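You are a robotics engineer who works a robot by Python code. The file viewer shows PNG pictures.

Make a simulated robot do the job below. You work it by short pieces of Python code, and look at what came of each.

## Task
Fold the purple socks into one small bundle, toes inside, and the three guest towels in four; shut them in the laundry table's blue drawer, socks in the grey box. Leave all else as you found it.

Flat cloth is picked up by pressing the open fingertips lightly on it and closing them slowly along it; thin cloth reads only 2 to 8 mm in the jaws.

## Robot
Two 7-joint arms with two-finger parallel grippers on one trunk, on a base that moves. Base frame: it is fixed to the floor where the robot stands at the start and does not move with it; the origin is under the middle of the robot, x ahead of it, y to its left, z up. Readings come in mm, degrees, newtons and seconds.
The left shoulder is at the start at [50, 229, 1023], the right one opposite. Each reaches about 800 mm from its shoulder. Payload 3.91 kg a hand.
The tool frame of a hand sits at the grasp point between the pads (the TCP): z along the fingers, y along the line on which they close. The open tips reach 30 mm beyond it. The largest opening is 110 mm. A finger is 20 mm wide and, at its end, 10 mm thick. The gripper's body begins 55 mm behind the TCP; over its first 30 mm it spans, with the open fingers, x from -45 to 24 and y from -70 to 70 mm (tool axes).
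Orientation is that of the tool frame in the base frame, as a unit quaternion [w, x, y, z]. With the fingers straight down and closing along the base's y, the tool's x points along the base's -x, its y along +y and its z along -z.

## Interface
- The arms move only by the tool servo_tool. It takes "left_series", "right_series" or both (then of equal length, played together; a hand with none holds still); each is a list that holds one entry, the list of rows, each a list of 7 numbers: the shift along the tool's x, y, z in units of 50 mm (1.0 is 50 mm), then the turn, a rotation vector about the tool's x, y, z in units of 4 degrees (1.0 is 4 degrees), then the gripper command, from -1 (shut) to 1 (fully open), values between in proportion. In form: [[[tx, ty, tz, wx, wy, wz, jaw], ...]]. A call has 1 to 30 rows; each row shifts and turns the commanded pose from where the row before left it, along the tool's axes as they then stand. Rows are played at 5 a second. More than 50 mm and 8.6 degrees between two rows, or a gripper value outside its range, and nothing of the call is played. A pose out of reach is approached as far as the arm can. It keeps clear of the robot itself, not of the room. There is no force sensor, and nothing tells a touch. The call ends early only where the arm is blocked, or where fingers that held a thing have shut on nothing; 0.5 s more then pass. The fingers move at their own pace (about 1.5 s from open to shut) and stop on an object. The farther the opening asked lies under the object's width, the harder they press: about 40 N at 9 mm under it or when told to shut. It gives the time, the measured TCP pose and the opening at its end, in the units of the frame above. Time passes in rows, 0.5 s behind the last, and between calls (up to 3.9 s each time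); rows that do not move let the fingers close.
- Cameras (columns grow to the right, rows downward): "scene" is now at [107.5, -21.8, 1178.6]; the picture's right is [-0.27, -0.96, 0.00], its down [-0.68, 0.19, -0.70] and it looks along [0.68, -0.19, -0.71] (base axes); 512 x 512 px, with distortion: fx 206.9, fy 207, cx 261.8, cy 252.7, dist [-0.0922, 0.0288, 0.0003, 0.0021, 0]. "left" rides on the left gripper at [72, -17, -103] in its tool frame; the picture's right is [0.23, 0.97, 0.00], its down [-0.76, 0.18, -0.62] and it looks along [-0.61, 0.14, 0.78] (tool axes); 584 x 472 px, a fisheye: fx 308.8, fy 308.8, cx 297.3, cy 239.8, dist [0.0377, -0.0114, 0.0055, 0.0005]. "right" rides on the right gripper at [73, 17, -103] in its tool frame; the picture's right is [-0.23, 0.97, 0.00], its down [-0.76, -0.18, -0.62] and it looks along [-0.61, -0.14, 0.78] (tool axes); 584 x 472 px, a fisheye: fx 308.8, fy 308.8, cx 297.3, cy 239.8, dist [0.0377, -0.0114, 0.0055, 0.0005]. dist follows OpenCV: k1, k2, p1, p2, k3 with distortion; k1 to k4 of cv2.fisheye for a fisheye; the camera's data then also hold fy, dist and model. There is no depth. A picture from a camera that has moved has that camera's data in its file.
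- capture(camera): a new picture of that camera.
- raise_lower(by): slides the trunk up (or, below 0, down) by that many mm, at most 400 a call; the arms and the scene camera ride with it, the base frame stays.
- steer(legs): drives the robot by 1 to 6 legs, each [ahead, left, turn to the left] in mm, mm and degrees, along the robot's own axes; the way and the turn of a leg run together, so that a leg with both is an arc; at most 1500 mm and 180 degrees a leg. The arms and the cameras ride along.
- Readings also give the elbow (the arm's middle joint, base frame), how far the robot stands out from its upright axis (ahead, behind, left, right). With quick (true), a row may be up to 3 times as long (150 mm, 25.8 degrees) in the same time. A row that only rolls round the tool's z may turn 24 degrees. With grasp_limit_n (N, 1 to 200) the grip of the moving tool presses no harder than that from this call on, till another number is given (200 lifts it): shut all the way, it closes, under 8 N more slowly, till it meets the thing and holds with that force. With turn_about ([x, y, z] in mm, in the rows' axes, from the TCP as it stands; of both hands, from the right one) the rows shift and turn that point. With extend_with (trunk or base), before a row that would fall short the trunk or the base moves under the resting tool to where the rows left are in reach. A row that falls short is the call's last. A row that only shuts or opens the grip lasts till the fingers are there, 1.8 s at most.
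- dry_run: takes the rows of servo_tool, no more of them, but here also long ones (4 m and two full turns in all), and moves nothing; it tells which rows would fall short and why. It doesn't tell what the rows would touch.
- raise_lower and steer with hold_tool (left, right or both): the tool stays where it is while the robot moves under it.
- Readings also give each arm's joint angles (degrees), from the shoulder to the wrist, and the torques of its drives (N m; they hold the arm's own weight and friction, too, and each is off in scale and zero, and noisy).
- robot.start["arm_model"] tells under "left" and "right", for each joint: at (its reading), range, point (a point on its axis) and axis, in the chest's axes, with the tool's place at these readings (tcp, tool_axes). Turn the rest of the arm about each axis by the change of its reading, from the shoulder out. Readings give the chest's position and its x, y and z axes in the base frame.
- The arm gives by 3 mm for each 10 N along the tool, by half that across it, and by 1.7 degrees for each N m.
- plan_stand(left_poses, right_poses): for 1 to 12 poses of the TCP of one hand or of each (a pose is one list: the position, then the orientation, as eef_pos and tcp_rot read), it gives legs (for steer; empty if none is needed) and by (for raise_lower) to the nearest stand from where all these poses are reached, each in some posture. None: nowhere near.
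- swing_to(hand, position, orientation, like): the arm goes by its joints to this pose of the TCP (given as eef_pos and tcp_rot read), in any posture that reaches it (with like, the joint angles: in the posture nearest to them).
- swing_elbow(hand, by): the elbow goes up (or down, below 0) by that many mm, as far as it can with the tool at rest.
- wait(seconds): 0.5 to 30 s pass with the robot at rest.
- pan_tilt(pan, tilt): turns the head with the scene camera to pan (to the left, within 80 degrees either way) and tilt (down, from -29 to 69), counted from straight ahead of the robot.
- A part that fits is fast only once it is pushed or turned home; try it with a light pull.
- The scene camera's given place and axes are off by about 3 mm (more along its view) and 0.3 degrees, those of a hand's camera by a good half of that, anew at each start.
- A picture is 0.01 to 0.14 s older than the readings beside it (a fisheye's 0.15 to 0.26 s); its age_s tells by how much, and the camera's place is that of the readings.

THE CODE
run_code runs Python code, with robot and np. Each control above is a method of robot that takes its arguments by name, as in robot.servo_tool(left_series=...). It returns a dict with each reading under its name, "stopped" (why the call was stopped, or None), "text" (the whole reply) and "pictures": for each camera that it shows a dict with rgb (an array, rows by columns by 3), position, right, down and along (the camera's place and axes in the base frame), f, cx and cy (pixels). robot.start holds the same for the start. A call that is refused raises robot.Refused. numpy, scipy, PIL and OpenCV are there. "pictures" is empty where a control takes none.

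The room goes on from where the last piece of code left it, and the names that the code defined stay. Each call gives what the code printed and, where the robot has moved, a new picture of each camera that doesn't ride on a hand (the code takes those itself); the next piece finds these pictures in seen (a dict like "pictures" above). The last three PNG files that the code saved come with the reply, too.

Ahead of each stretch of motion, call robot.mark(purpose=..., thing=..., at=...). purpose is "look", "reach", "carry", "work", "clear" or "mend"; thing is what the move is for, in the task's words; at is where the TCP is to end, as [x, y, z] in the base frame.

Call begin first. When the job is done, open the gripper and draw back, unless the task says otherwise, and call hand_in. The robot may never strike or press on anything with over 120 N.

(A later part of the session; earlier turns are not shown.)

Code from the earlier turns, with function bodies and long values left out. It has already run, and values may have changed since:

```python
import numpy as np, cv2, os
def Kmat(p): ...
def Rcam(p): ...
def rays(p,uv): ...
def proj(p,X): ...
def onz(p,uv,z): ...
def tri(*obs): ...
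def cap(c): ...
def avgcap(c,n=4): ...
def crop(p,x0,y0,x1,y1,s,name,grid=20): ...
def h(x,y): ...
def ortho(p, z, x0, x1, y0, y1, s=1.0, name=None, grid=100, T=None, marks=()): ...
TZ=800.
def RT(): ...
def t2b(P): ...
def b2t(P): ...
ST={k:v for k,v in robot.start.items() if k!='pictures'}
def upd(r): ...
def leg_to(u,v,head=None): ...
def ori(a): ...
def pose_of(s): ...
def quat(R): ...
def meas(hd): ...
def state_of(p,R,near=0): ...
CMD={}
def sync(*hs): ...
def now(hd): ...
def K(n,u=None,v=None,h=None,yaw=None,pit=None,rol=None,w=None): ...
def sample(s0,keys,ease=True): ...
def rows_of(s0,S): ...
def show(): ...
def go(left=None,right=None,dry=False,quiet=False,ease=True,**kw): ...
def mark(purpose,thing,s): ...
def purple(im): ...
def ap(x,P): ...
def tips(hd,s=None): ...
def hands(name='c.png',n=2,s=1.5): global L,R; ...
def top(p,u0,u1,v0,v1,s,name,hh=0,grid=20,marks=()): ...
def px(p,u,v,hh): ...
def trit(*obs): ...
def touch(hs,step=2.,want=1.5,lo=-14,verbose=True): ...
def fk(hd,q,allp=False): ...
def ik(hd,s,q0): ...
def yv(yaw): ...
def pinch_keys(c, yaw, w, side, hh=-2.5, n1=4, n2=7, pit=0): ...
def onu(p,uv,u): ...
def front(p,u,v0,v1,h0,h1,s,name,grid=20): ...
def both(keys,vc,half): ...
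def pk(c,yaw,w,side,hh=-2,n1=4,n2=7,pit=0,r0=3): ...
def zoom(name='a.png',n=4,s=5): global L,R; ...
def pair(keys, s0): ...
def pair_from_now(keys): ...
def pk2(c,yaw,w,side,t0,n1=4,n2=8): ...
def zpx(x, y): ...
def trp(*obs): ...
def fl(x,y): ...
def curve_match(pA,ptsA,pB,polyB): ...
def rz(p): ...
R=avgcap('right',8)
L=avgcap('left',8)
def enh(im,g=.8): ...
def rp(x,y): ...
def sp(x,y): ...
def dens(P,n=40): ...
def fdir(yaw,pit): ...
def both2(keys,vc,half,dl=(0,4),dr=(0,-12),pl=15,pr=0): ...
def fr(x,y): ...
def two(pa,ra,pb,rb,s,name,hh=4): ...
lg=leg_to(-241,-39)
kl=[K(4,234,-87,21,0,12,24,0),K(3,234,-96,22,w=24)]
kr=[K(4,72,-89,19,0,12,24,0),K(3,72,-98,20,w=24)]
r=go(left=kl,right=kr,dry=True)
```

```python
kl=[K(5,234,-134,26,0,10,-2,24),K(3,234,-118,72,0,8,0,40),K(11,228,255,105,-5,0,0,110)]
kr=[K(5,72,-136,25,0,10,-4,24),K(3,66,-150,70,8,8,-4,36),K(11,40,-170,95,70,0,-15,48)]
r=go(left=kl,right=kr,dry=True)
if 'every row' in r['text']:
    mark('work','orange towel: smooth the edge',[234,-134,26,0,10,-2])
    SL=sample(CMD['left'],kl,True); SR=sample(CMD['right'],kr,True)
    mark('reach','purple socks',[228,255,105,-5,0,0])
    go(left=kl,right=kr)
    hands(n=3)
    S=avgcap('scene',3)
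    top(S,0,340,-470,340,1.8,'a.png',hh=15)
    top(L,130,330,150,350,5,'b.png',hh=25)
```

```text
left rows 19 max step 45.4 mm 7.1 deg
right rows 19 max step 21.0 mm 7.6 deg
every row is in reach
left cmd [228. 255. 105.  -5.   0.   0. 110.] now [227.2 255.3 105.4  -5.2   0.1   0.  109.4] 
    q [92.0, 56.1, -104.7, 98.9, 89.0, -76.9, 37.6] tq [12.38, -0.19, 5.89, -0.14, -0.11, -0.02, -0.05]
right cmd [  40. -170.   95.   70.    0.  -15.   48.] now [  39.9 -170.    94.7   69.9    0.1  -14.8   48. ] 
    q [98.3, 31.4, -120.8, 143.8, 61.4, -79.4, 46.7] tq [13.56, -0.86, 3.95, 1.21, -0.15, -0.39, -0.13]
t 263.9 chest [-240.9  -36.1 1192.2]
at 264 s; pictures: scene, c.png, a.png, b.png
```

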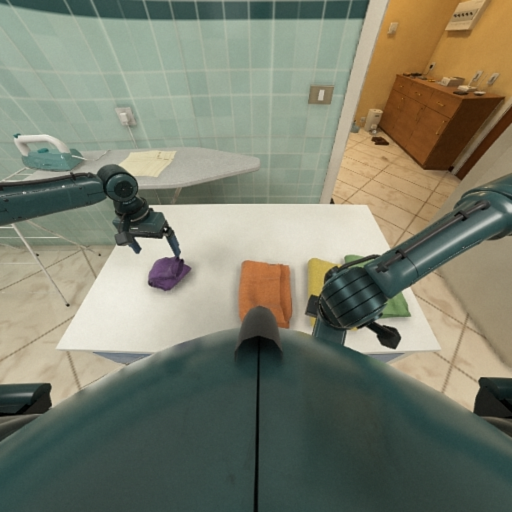

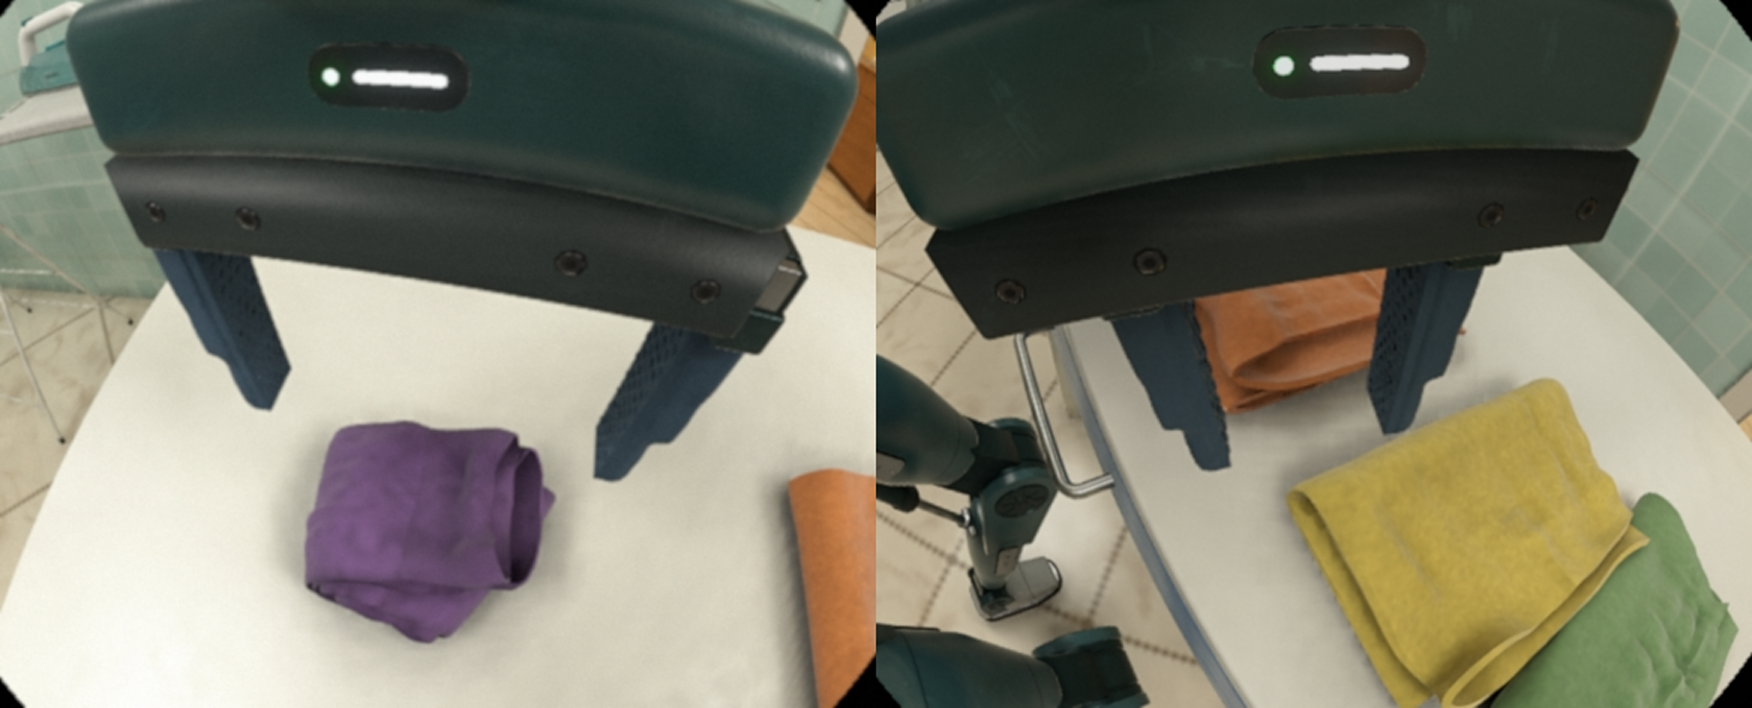

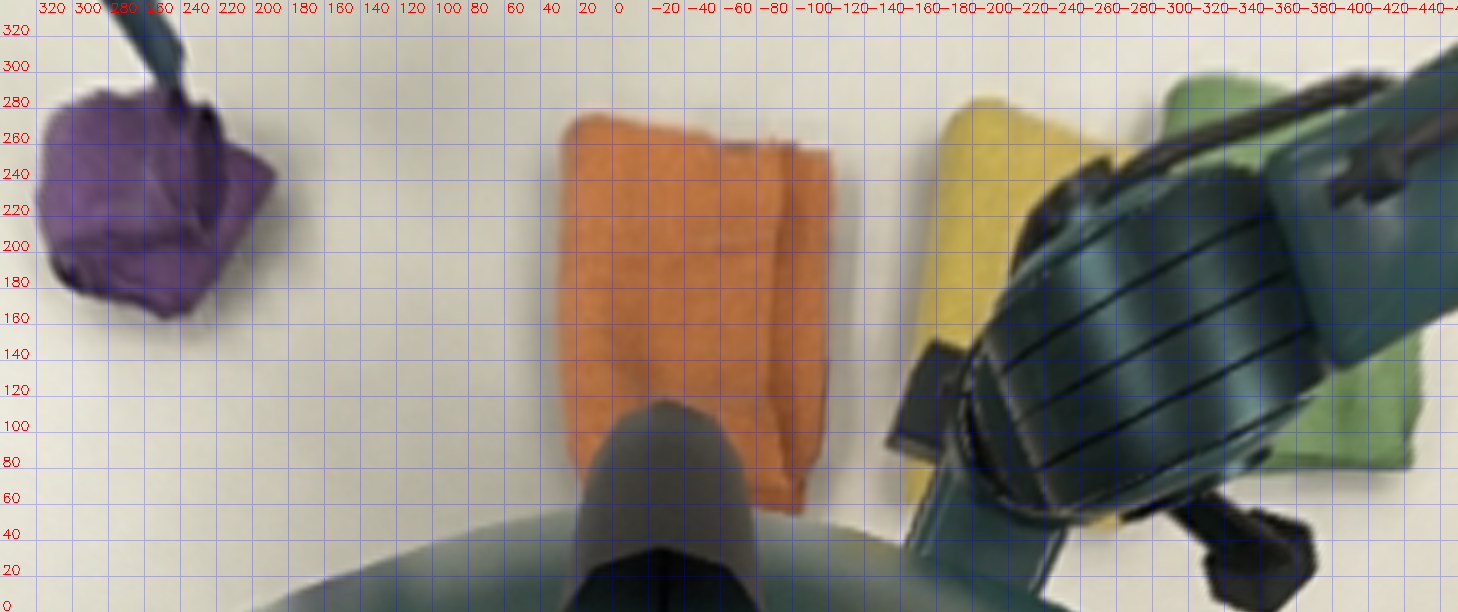

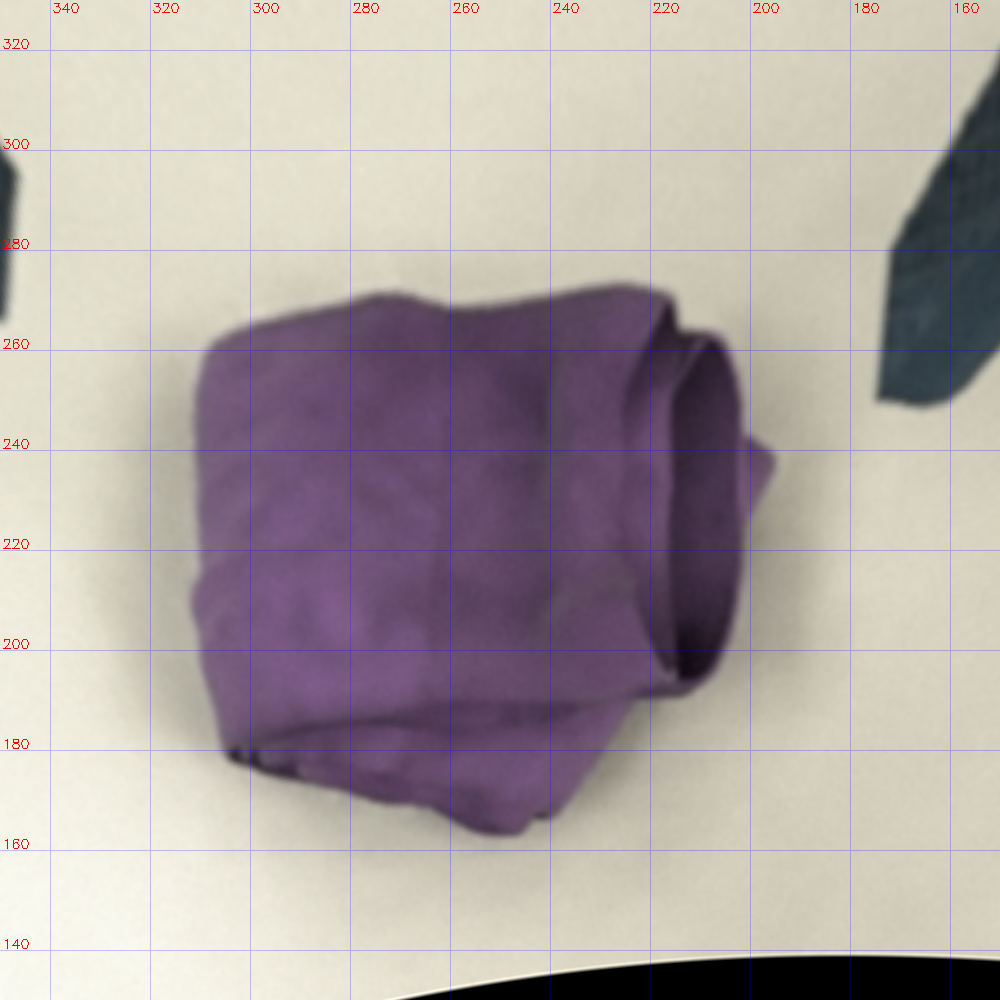

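```python
kl=[K(12,218,262,58,-88,0,0,110),K(5,217,262,5,-90,0,0,110)]
r=go(left=kl,dry=True)
if 'every row' in r['text']:
    mark('reach','purple socks',[217,262,5,-90,0,0])
    go(left=kl+[K(6,w=62),K(1)],grasp_limit_n=6)
    hands(n=3)
    S=avgcap('scene',3)
    crop(S,110,200,230,320,7,'a.png')
```

```text
left rows 17 max step 13.2 mm 9.4 deg
Traceback (most recent call last):
  File "code108", line 2, in <module>
    r=go(left=kl,dry=True)
  File "code7", line 53, in go
    assert a<=50*lim and b<=8.6*lim,(hd,a,b)
           ^^^^^^^^^^^^^^^^^^^^^^^^
AssertionError: ('left', np.float64(13.206632642353448), np.float64(9.390595634115176))
at 264 s; pictures: none, as the robot has not moved
```

```python
kl=[K(13,218,262,56,-84,0,0,110),K(5,217,262,5,-90,0,0,110)]
r=go(left=kl,dry=True)
if 'every row' in r['text']:
    mark('reach','purple socks',[217,262,5,-90,0,0])
    go(left=kl+[K(6,w=62),K(1)],grasp_limit_n=6)
    hands(n=3)
    S=avgcap('scene',3)
    crop(S,110,200,230,320,7,'a.png')
```

```text
left rows 18 max step 12.7 mm 7.9 deg
every row is in reach
left cmd [217. 262.   5. -90.   0.   0.  62.] now [216.4 261.8   4.9 -90.2  -0.1  -0.2  59.8] 
    q [82.8, 53.3, -111.0, 93.8, 83.4, -63.9, -47.2] tq [12.07, 1.27, 5.21, 0.46, -0.02, 0.0, -0.09]
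right cmd [  40. -170.   95.   70.    0.  -15.   48.] now [  40.  -169.7   94.7   70.     0.1  -14.8   48. ] 
    q [98.3, 31.4, -120.8, 143.7, 61.5, -79.4, 46.7] tq [13.31, -0.27, 3.84, 1.4, -0.18, -0.33, -0.1]
t 271.7 chest [-240.9  -36.1 1192. ]
at 273 s; pictures: scene, c.png, a.png
```

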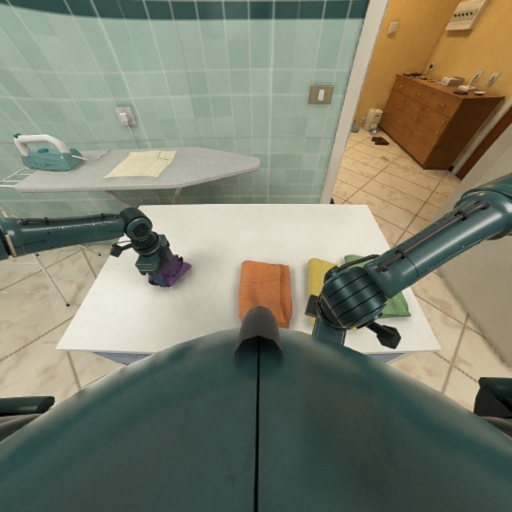

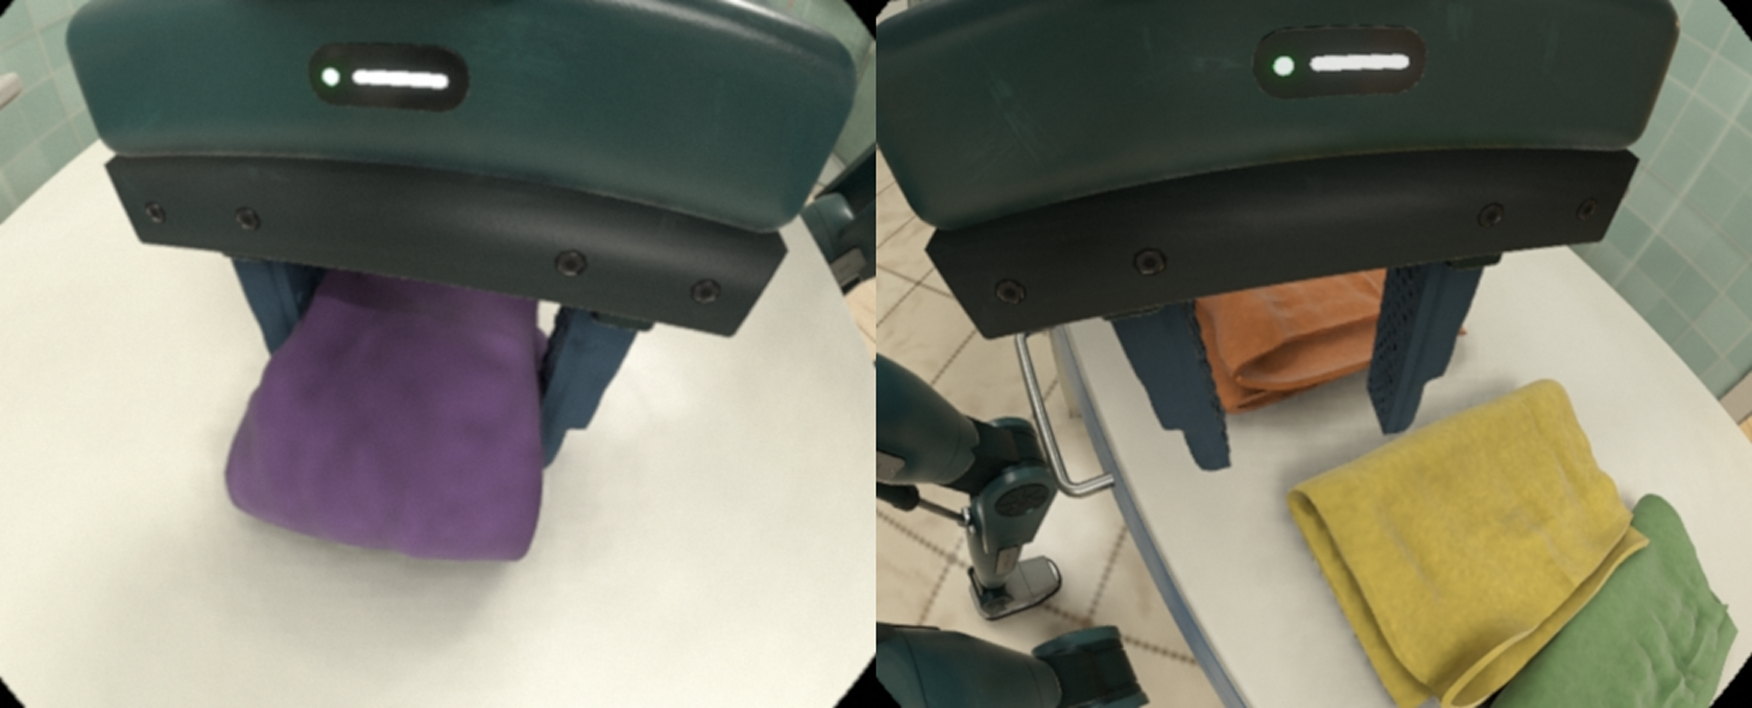

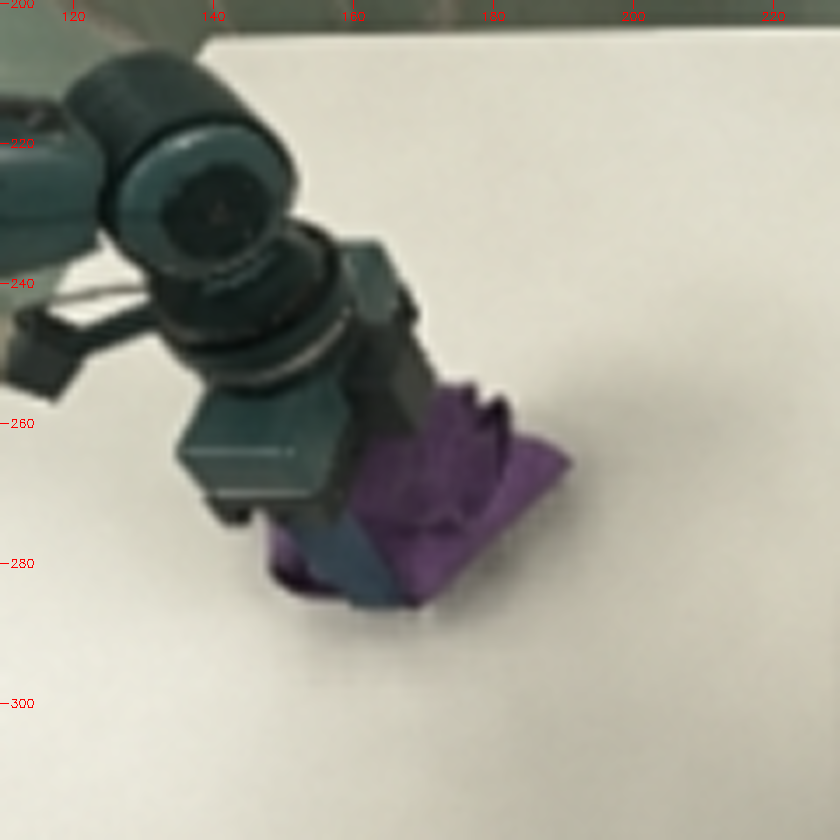

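```python
mark('carry','purple socks',[205,262,60,-90,0,0])
go(left=[K(4,w=40),K(2),K(6,205,262,60)])
hands(n=3)
S=avgcap('scene',3)
crop(S,100,190,220,310,7,'a.png')
```

```text
left cmd [205. 262.  60. -90.   0.   0.  40.] now [205.2 262.4  60.2 -90.1   0.   -0.2  39.4] 
    q [88.3, 58.1, -108.2, 101.4, 85.1, -71.1, -45.9] tq [11.97, 0.41, 5.81, 0.67, 0.01, -0.13, -0.06]
right cmd [  40. -170.   95.   70.    0.  -15.   48.] now [  40.  -169.7   94.7   70.    -0.   -14.8   48. ] 
    q [98.3, 31.4, -120.8, 143.7, 61.5, -79.4, 46.7] tq [13.47, -0.38, 3.81, 1.4, -0.19, -0.36, -0.09]
t 277.1 chest [-240.8  -36.1 1192. ]
at 279 s; pictures: scene, c.png, a.png
```

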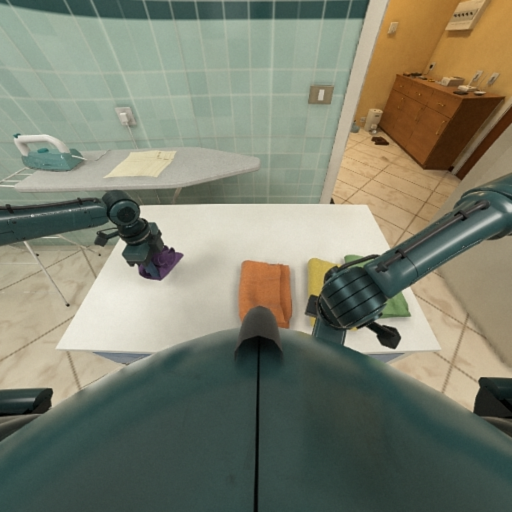

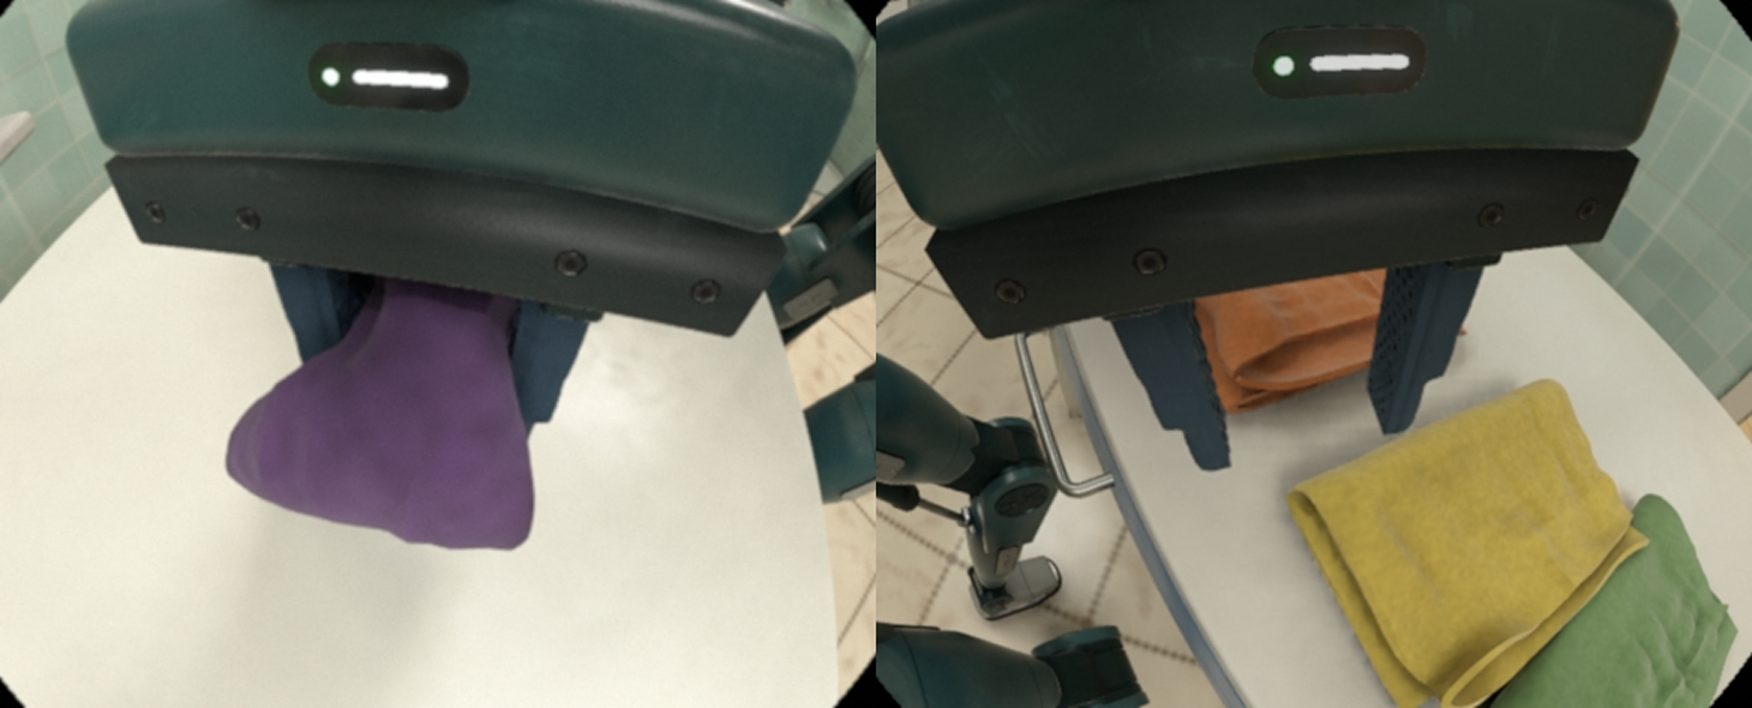

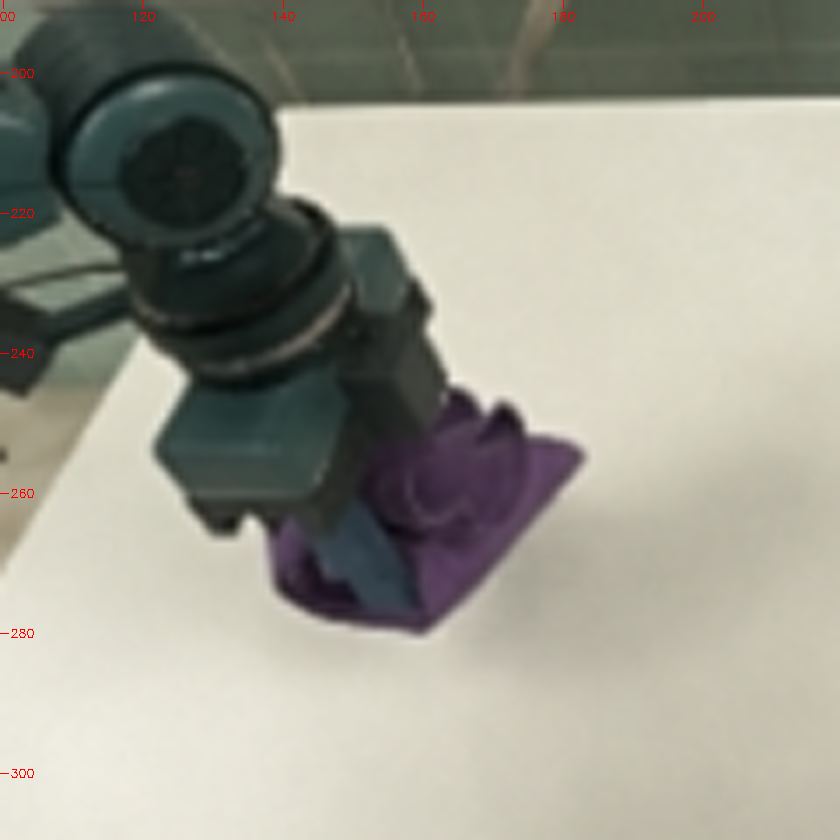

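```python
print(ST['text'] if 'text' in ST else ST.keys())
p,Rr=pose_of([0,0,0,90,20,-48,0]); 
def tdir(x): return b2t(t2b([0,0,0])+x)
print([tdir(Rr.apply(e)) for e in np.eye(3)])
```

```text
time_s: 277.1
left_eef_pos: [792.2, 57.6, 890.2]
left_tcp_rot: [-0.001, 0.783, 0.623, -0.001]
left_grip_width: 39.4
left_joint angles: [88.3, 58.1, -108.2, 101.4, 85.1, -71.1, -45.9]
left_joint torques: [11.97, 0.41, 5.81, 0.67, 0.01, -0.13, -0.06]
left_elbow: [622.9, 284.0, 1180.2]
right_eef_pos: [528.2, -322.6, 923.7]
right_tcp_rot: [0.061, -0.474, 0.871, -0.113]
right_grip_width: 48.0
right_joint angles: [98.3, 31.4, -120.8, 143.7, 61.5, -79.4, 46.7]
right_joint torques: [13.47, -0.38, 3.81, 1.4, -0.19, -0.36, -0.09]
right_elbow: [520.0, -572.0, 1221.0]
left joints allow a turn about the tool's z of: [120.0, -210.0]
trunk travel left (down, up): [-412.0, 91.0]
robot x, y, heading: [289.3, -134.1, -12.9]
stands out: [500.0, 300.0, 550.0, 440.0]
chest position: [290.7, -133.8, 1192.0]
chest axes: [[0.9745, -0.2245, -0.0001], [0.2245, 0.9745, 0.0], [0.0001, 0.0, 1.0]]
head pan, tilt: [-0.1, 50.0]
[array([-0. , -0.9, -0.3]), array([-0.7,  0.3, -0.7]), array([ 0.7,  0.2, -0.6])]
at 279 s; pictures: none, as the robot has not moved
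```

```python
from scipy.optimize import least_squares
def hori(tilt,side):
    t,s_=np.radians(tilt),np.radians(side)
    d0=np.array([np.sin(t),0,-np.cos(t)]); y=np.array([-np.cos(t),0,-np.sin(t)])
    d=d0*np.cos(s_)+np.array([0,1,0])*np.sin(s_)
    def f(a):
        Rr=ori(a); return np.r_[tdir(Rr.apply([0,0,1]))-d,tdir(Rr.apply([0,1,0]))-y]
    r_=least_squares(f,[90,side,-tilt]); assert r_.cost<1e-8
    return r_.x,d
def tryit(ru,rv,tilt,side,gv=-40,D=320):
    a,d=hori(tilt,side); sh=np.array([-240.8-ru,-36.1-rv,0])
    g=np.array([-41,gv,-94])+18*d+sh
    ks=[K(14,*(g-70*d),*a,50),K(3,*g),K(12,*(g-[D,0,0]))]
    S_=sample(CMD['right'],ks); r_=robot.dry_run(right_series=[rows_of(CMD['right'],S_).tolist()])
    print(ru,rv,tilt,side,a.round(0),r_['text'][:260])
for ru,rv in ((-560,60),(-560,130),(-560,190)):
    for tilt,side in ((48,0),(48,25),(65,30)):
        tryit(ru,rv,tilt,side)
```

```text
-560 60 48 0 [ 90.   0. -48.] right hand would fall short: row 26, 27, 28, 29 (row 26: the arm would meet the robot's body; short by 21.0 mm and 0.0 degrees; no clear posture reaches the last pose from here; it does with the base -100.0 mm ahead and 0.0 to the left; with extend_with the ro
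-560 60 48 25 [109.  16. -51.] right hand would fall short: row 26, 27, 28, 29 (row 26: the arm would meet the robot's body; short by 14.0 mm and 0.0 degrees; no clear posture reaches the last pose from here; it does with the base -100.0 mm ahead and 0.0 to the left; with extend_with the ro
-560 60 65 30 [118.  12. -68.] right hand would fall short: row 25, 26, 27, 28, 29 (row 25: the arm would meet the robot's body; short by 27.0 mm and 0.0 degrees; no clear posture reaches the last pose from here; it does with the base -71.0 mm ahead and 71.0 to the left; with extend_with th
-560 130 48 0 [ 90.   0. -48.] right hand would fall short: row 26, 27, 28, 29 (row 26: the arm would meet the robot's body; short by 20.0 mm and 0.0 degrees; no clear posture reaches the last pose from here; it does with the base 0.0 mm ahead and 100.0 to the left; with extend_with the rob
-560 130 48 25 [109.  16. -51.] right hand would fall short: row 26, 27, 28, 29 (row 26: the arm would meet the robot's body; short by 14.0 mm and 0.0 degrees; no clear posture reaches the last pose from here; it does with the base 71.0 mm ahead and 71.0 to the left; with extend_with the rob
-560 130 65 30 [118.  12. -68.] right hand would fall short: row 27, 28, 29 (row 27: the arm would meet the robot's body; short by 29.0 mm and 0.0 degrees; the last pose is in reach with the trunk moved by -150.0 mm; with extend_with the robot looks for a place from which the rows are in rea
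-560 190 48 0 [ 90.   0. -48.] right hand would fall short: row 28, 29 (row 28: the arm would meet the robot's body; short by 15.0 mm and 0.0 degrees; the last pose is in reach with the trunk moved by -50.0 mm; with extend_with the robot looks for a place from which the rows are in reach)
-560 190 48 25 [109.  16. -51.] every row is in reach
-560 190 65 30 [118.  12. -68.] right hand would fall short: row 3 (row 3: joint 4 at its end (1 is at the shoulder); short by 17.0 mm and 6.0 degrees; another posture of the arm reaches the last pose; with extend_with the robot looks for a place from which the rows are in reach)
at 284 s; pictures: scene
```

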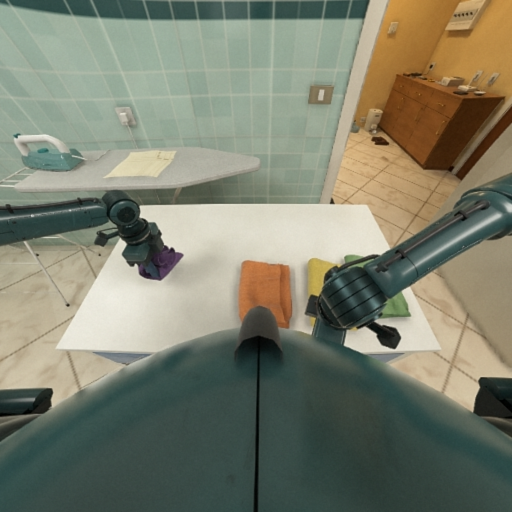

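```python
mark('carry','purple socks',[190,235,85,-90,0,0])
go(left=[K(4,190,235,85,w=29)],quiet=True)
mark('reach','blue drawer handle',[-280,40,95,70,0,-15])
upd(robot.steer(legs=[leg_to(-560,175)])); sync(); CMD['left'][6]=29; show(); print(ST['stopped'])
hands(n=3)
S=avgcap('scene',4)
crop(S,130,170,450,330,5,'a.png')
```

```text
left cmd [-127.6  448.    85.   -90.    -0.1   -0.1   29. ] now [-127.6  448.    85.   -90.    -0.1   -0.1   28.2] 
    q [91.7, 57.6, -108.4, 107.5, 85.6, -73.7, -39.6] tq [11.8, 0.21, 6.07, 0.42, 0.04, -0.1, -0.09]
right cmd [-277.1   42.3   95.3   70.1    0.   -14.8   48. ] now [-277.1   42.3   95.3   70.1    0.   -14.8   48. ] 
    q [98.3, 31.4, -120.9, 143.8, 61.3, -79.4, 46.7] tq [13.62, 0.15, 3.79, 1.29, -0.13, -0.25, -0.14]
t 290.1 chest [-557.5  175.5 1192.7]
None
at 290 s; pictures: scene, c.png, a.png
```

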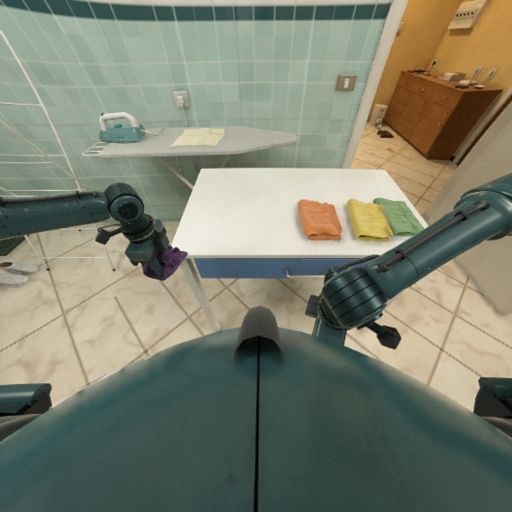

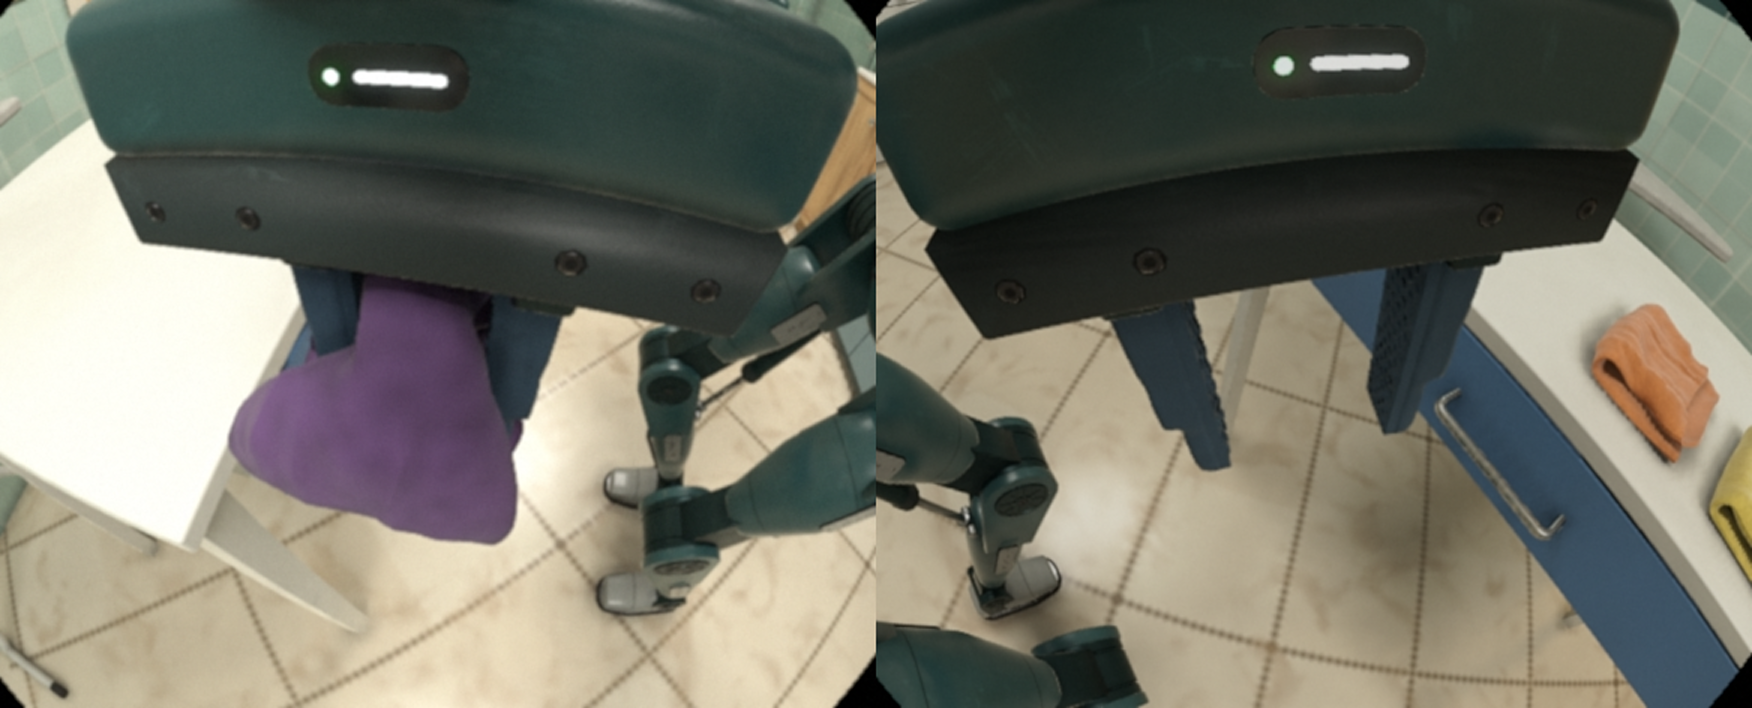

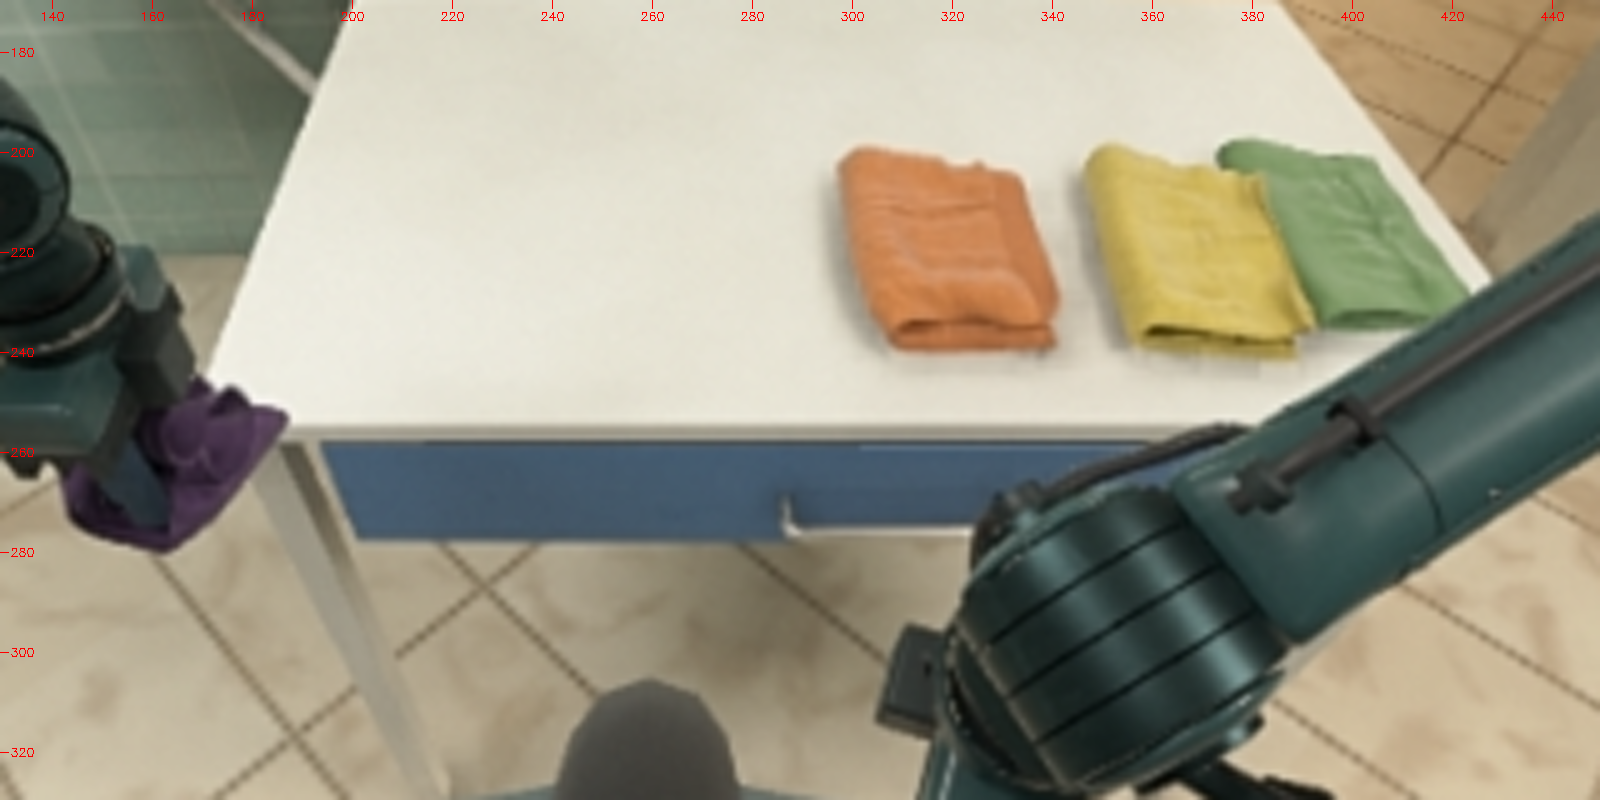

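```python
def hit(p,pix,axis,val):
    # ray of a pixel cut with a table plane
    a=trit(p,pix,0) if False else None
    from scipy.optimize import least_squares
    o=b2t(p['position'])-[0,0,TZ]; free=[i for i in range(3) if i!=axis]
    al=tdir(np.array(p['along'])); 
    def mk(z):
        X=np.zeros(3); X[axis]=val; X[free]=z; return X
    best=None
    for s_ in (150,400,800):
        r_=least_squares(lambda z: px(p,*mk(z))-np.array(pix),(o+s_*al)[free])
        if best is None or r_.cost<best.cost: best=r_
    return mk(best.x)
print('left bend',trp((R,fr(1439,405)),(S,(287.3,275.5))))
print('left foot',trp((R,fr(1458,392)),(S,(286.6,269))))
print('right bend at u=-41',hit(R,fr(1540,536),0,-41),'right foot u=0',hit(R,fr(1561,520),0,0))
print('right knee',trp((L,fl(670,383)),(R,fr(1027,500))))
for q in ((650,495),(735,495),(770,470),(835,425),(875,395)): print('left thigh',hit(L,fl(*q),1,175+110))
for q in ((1045,470),(975,415),(930,385),(880,357)): print('right thigh',hit(R,fr(*q),1,175-100))
print('drawer front corners',hit(S,(193.5,258),0,0),hit(S,(201,278),0,0))
```

```text
left bend (array([ -24.7,   81.4, -102.3]), array([1.8, 1.8]))
left foot (array([  1.6,  82.1, -96.5]), array([1., 1.]))
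right bend at u=-41 [-41.  -75.9 -92.5] right foot u=0 [  0.  -82.  -98.2]
right knee (array([-382.4,  187.4, -200.5]), array([22.2, 22.2]))
left thigh [-372.7  285.  -302.6]
left thigh [-479.5  285.  -270.7]
left thigh [-481.9  285.  -196.4]
left thigh [-494.2  285.   -93.1]
left thigh [-501.8  285.   -38.7]
right thigh [-360.2   75.    67.1]
right thigh [-372.3   75.   109.9]
right thigh [-379.3   75.   127.1]
right thigh [-387.    75.   141.2]
drawer front corners [  0. 417. -26.] [   0.   419.7 -155.1]
at 290 s; pictures: none, as the robot has not moved
```

```python
HA,Hd=hori(48,25)
g=np.array([-39,-42,-96])+16*Hd
R0=R
kr=[K(12,*(g-65*Hd),*HA,50)]
r=go(right=kr+[K(3,*g),K(12,*(g-[320,0,0]))],dry=True)
if 'every row' in r['text']:
    mark('reach','blue drawer handle',[*g,*HA])
    go(right=kr)
    hands(n=3)
    S=avgcap('scene',4)
    crop(S,260,220,400,320,8,'a.png')
```

```text
right rows 27 max step 37.5 mm 6.0 deg
every row is in reach
left cmd [-127.6  448.    85.   -90.    -0.1   -0.1   29. ] now [-128.4  448.3   85.6  -90.    -0.1   -0.1   28.2] 
    q [92.1, 57.5, -109.0, 107.5, 85.8, -73.4, -39.6] tq [11.38, 0.22, 5.64, 0.22, -0.06, 0.01, -0.04]
right cmd [-72.  -62.7 -66.3 109.1  16.4 -50.8  50. ] now [-72.6 -62.6 -65.9 109.1  16.4 -50.8  48. ] 
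    q [48.4, 58.9, -99.5, 93.8, -42.4, -13.4, 42.8] tq [13.31, 5.21, 4.48, 2.82, -0.13, -0.52, -0.14]
t 292.9 chest [-558.6  176.  1192.8]
at 293 s; pictures: scene, c.png, a.png
```

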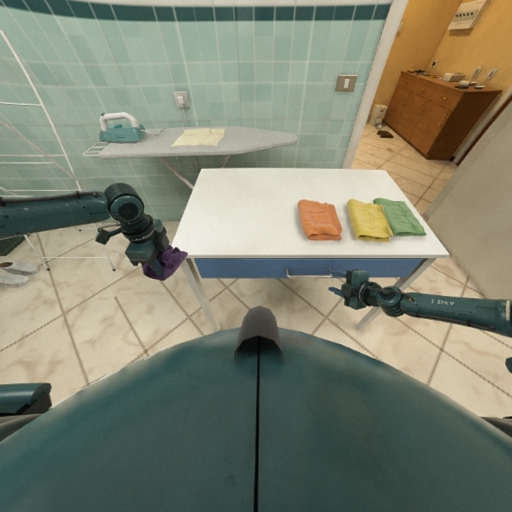

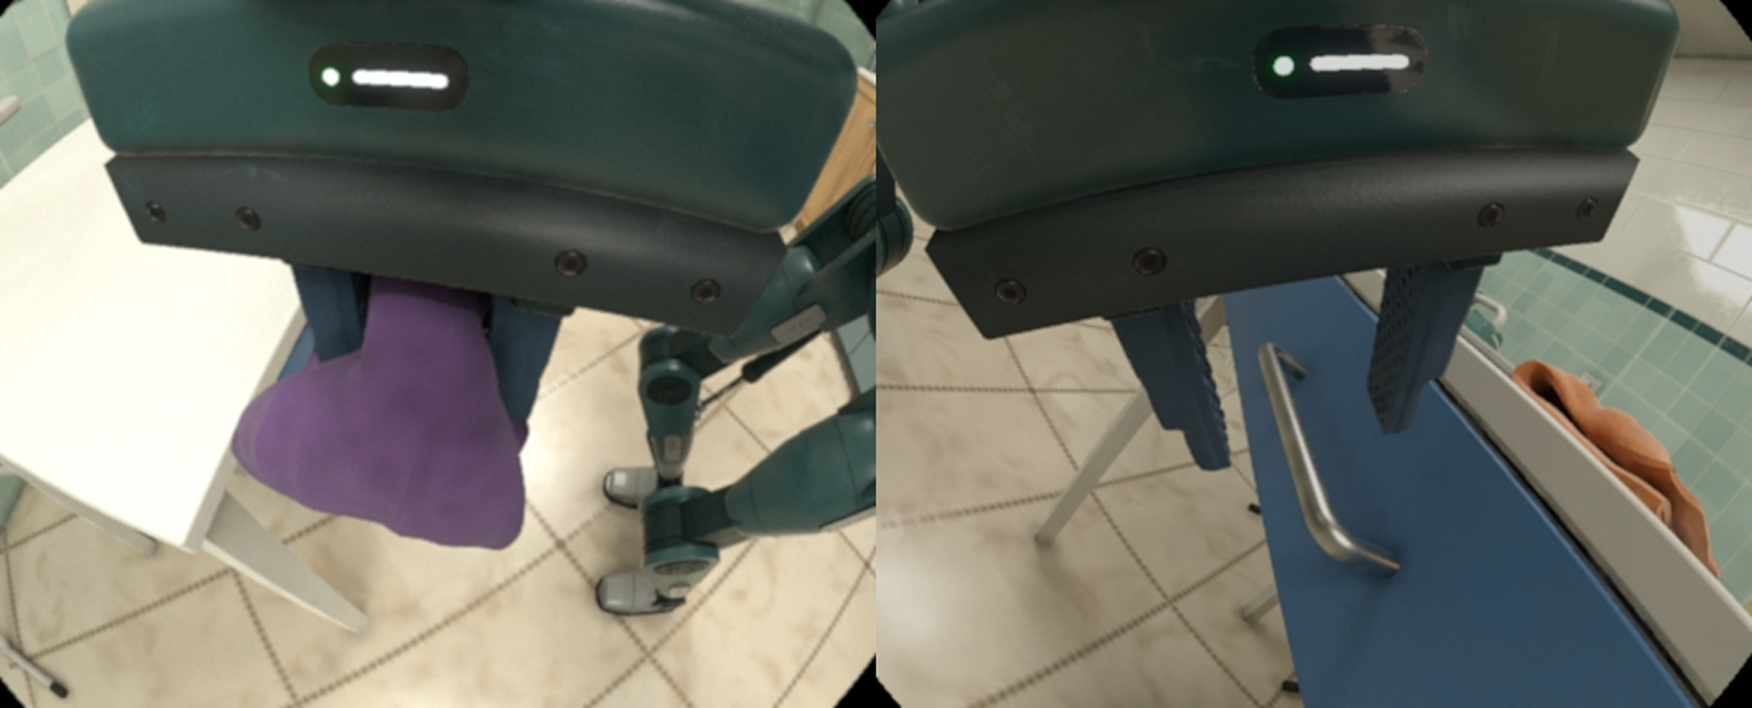

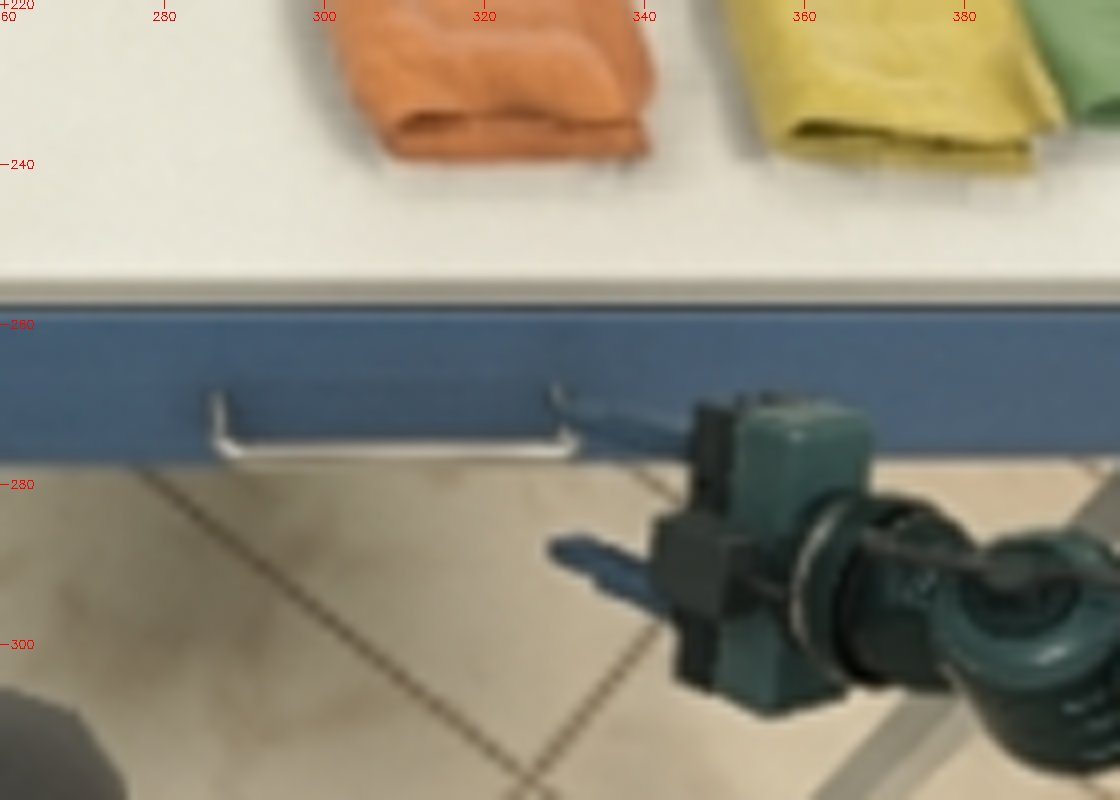

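```python
print('left foot',trp((R0,fr(1458,392)),(R,fr(1304,374))),'right foot',trp((R0,fr(1561,520)),(R,fr(1396,567))))
obs=[(R0,fr(1447,422)),(R0,fr(1490,476)),(R0,fr(1528,523)),(R,fr(1272,370)),(R,fr(1297,450)),(R,fr(1320,518))]
def f(z): return np.concatenate([px(p,z[0],z[2+i],z[1])-np.array(q) for i,(p,q) in enumerate(obs)])
r_=least_squares(f,[-40,-95,60,0,-60,60,0,-60]); print(r_.x,r_.fun)
obs2=obs+[(S,(295,275.8)),(S,(320,275.6))]
def f(z): return np.concatenate([px(p,z[0],z[2+i],z[1])-np.array(q) for i,(p,q) in enumerate(obs2)])
r2=least_squares(f,[-40,-95,60,0,-60,60,0,-60,50,-50]); print(r2.x,r2.fun)
print('table edge', [hit(S,q,2,0) for q in ((200,254.6),(300,254.4),(400,254.2))])
```

```text
left foot (array([ -7.6,  81. , -91.4]), array([1.6, 1.6])) right foot (array([ -7.5, -80.6, -90.4]), array([0.8, 0.8]))
[-43.6 -92.   60.8  -3.7 -59.3  48.1 -26.5 -68.2] [ 0.1 -0.1 -0.2  0.2  0.1 -0.1 -0.3  0.1 -0.3  0.1  0.4 -0.1]
[-36.7 -97.   62.2  -3.6 -60.3  63.2 -16.3 -60.7  53.8 -38.7] [-0.7  0.6 -1.   0.8 -0.7  0.6 -0.1  0.  -0.   0.   0.8 -0.2  0.   2.   0.   2. ]
table edge [array([ -6.1, 387. ,   0. ]), array([-5.7, 45.6,  0. ]), array([  -5.4, -309.7,    0. ])]
at 293 s; pictures: none, as the robot has not moved
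```

```python
g=np.array([-43.3,-42,-92.3])+15*Hd
mark('reach','blue drawer handle',[*g,*HA])
go(right=[K(2,*(g-36*Hd),w=32),K(4,*g,w=30),K(4,w=0),K(1)],grasp_limit_n=45)
mark('work','blue drawer: pull it open',[*(g-[300,0,0]),*HA])
go(right=[K(4,*(g-[15,0,0]))])
hands(n=2)
```

```text
left cmd [-127.6  448.    85.   -90.    -0.1   -0.1   29. ] now [-128.5  448.5   85.4  -90.    -0.1   -0.1   28.2] 
    q [92.1, 57.5, -109.0, 107.5, 85.8, -73.4, -39.6] tq [11.48, 0.16, 5.73, 0.37, -0.02, 0.01, -0.07]
right cmd [ -33.2  -35.7 -101.4  109.1   16.4  -50.8    0. ] now [-32.1 -35.2 -99.1 109.6  15.9 -51.1  10.8] 
    q [45.5, 48.2, -94.8, 80.3, -44.6, -10.1, 43.8] tq [10.69, 4.66, 2.24, 2.36, 0.28, 0.0, 0.22]
t 296.3 chest [-558.7  176.3 1192.8]
left cmd [-127.6  448.    85.   -90.    -0.1   -0.1   29. ] now [-127.7  448.3   85.2  -90.    -0.1   -0.2   28.2] 
    q [92.1, 57.5, -108.9, 107.5, 85.8, -73.5, -39.6] tq [11.22, 0.53, 5.82, 0.39, -0.1, 0.05, -0.08]
right cmd [ -48.2  -35.7 -101.4  109.1   16.4  -50.8    0. ] now [-41.2 -35.7 -99.  109.5  15.8 -51.2  10.8] 
    q [46.3, 49.2, -97.3, 82.5, -46.5, -12.4, 46.4] tq [5.54, 5.9, 0.42, 4.73, 0.16, 0.83, 0.24]
t 297.4 chest [-557.5  176.3 1192.6]
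at 298 s; pictures: scene, c.png
```

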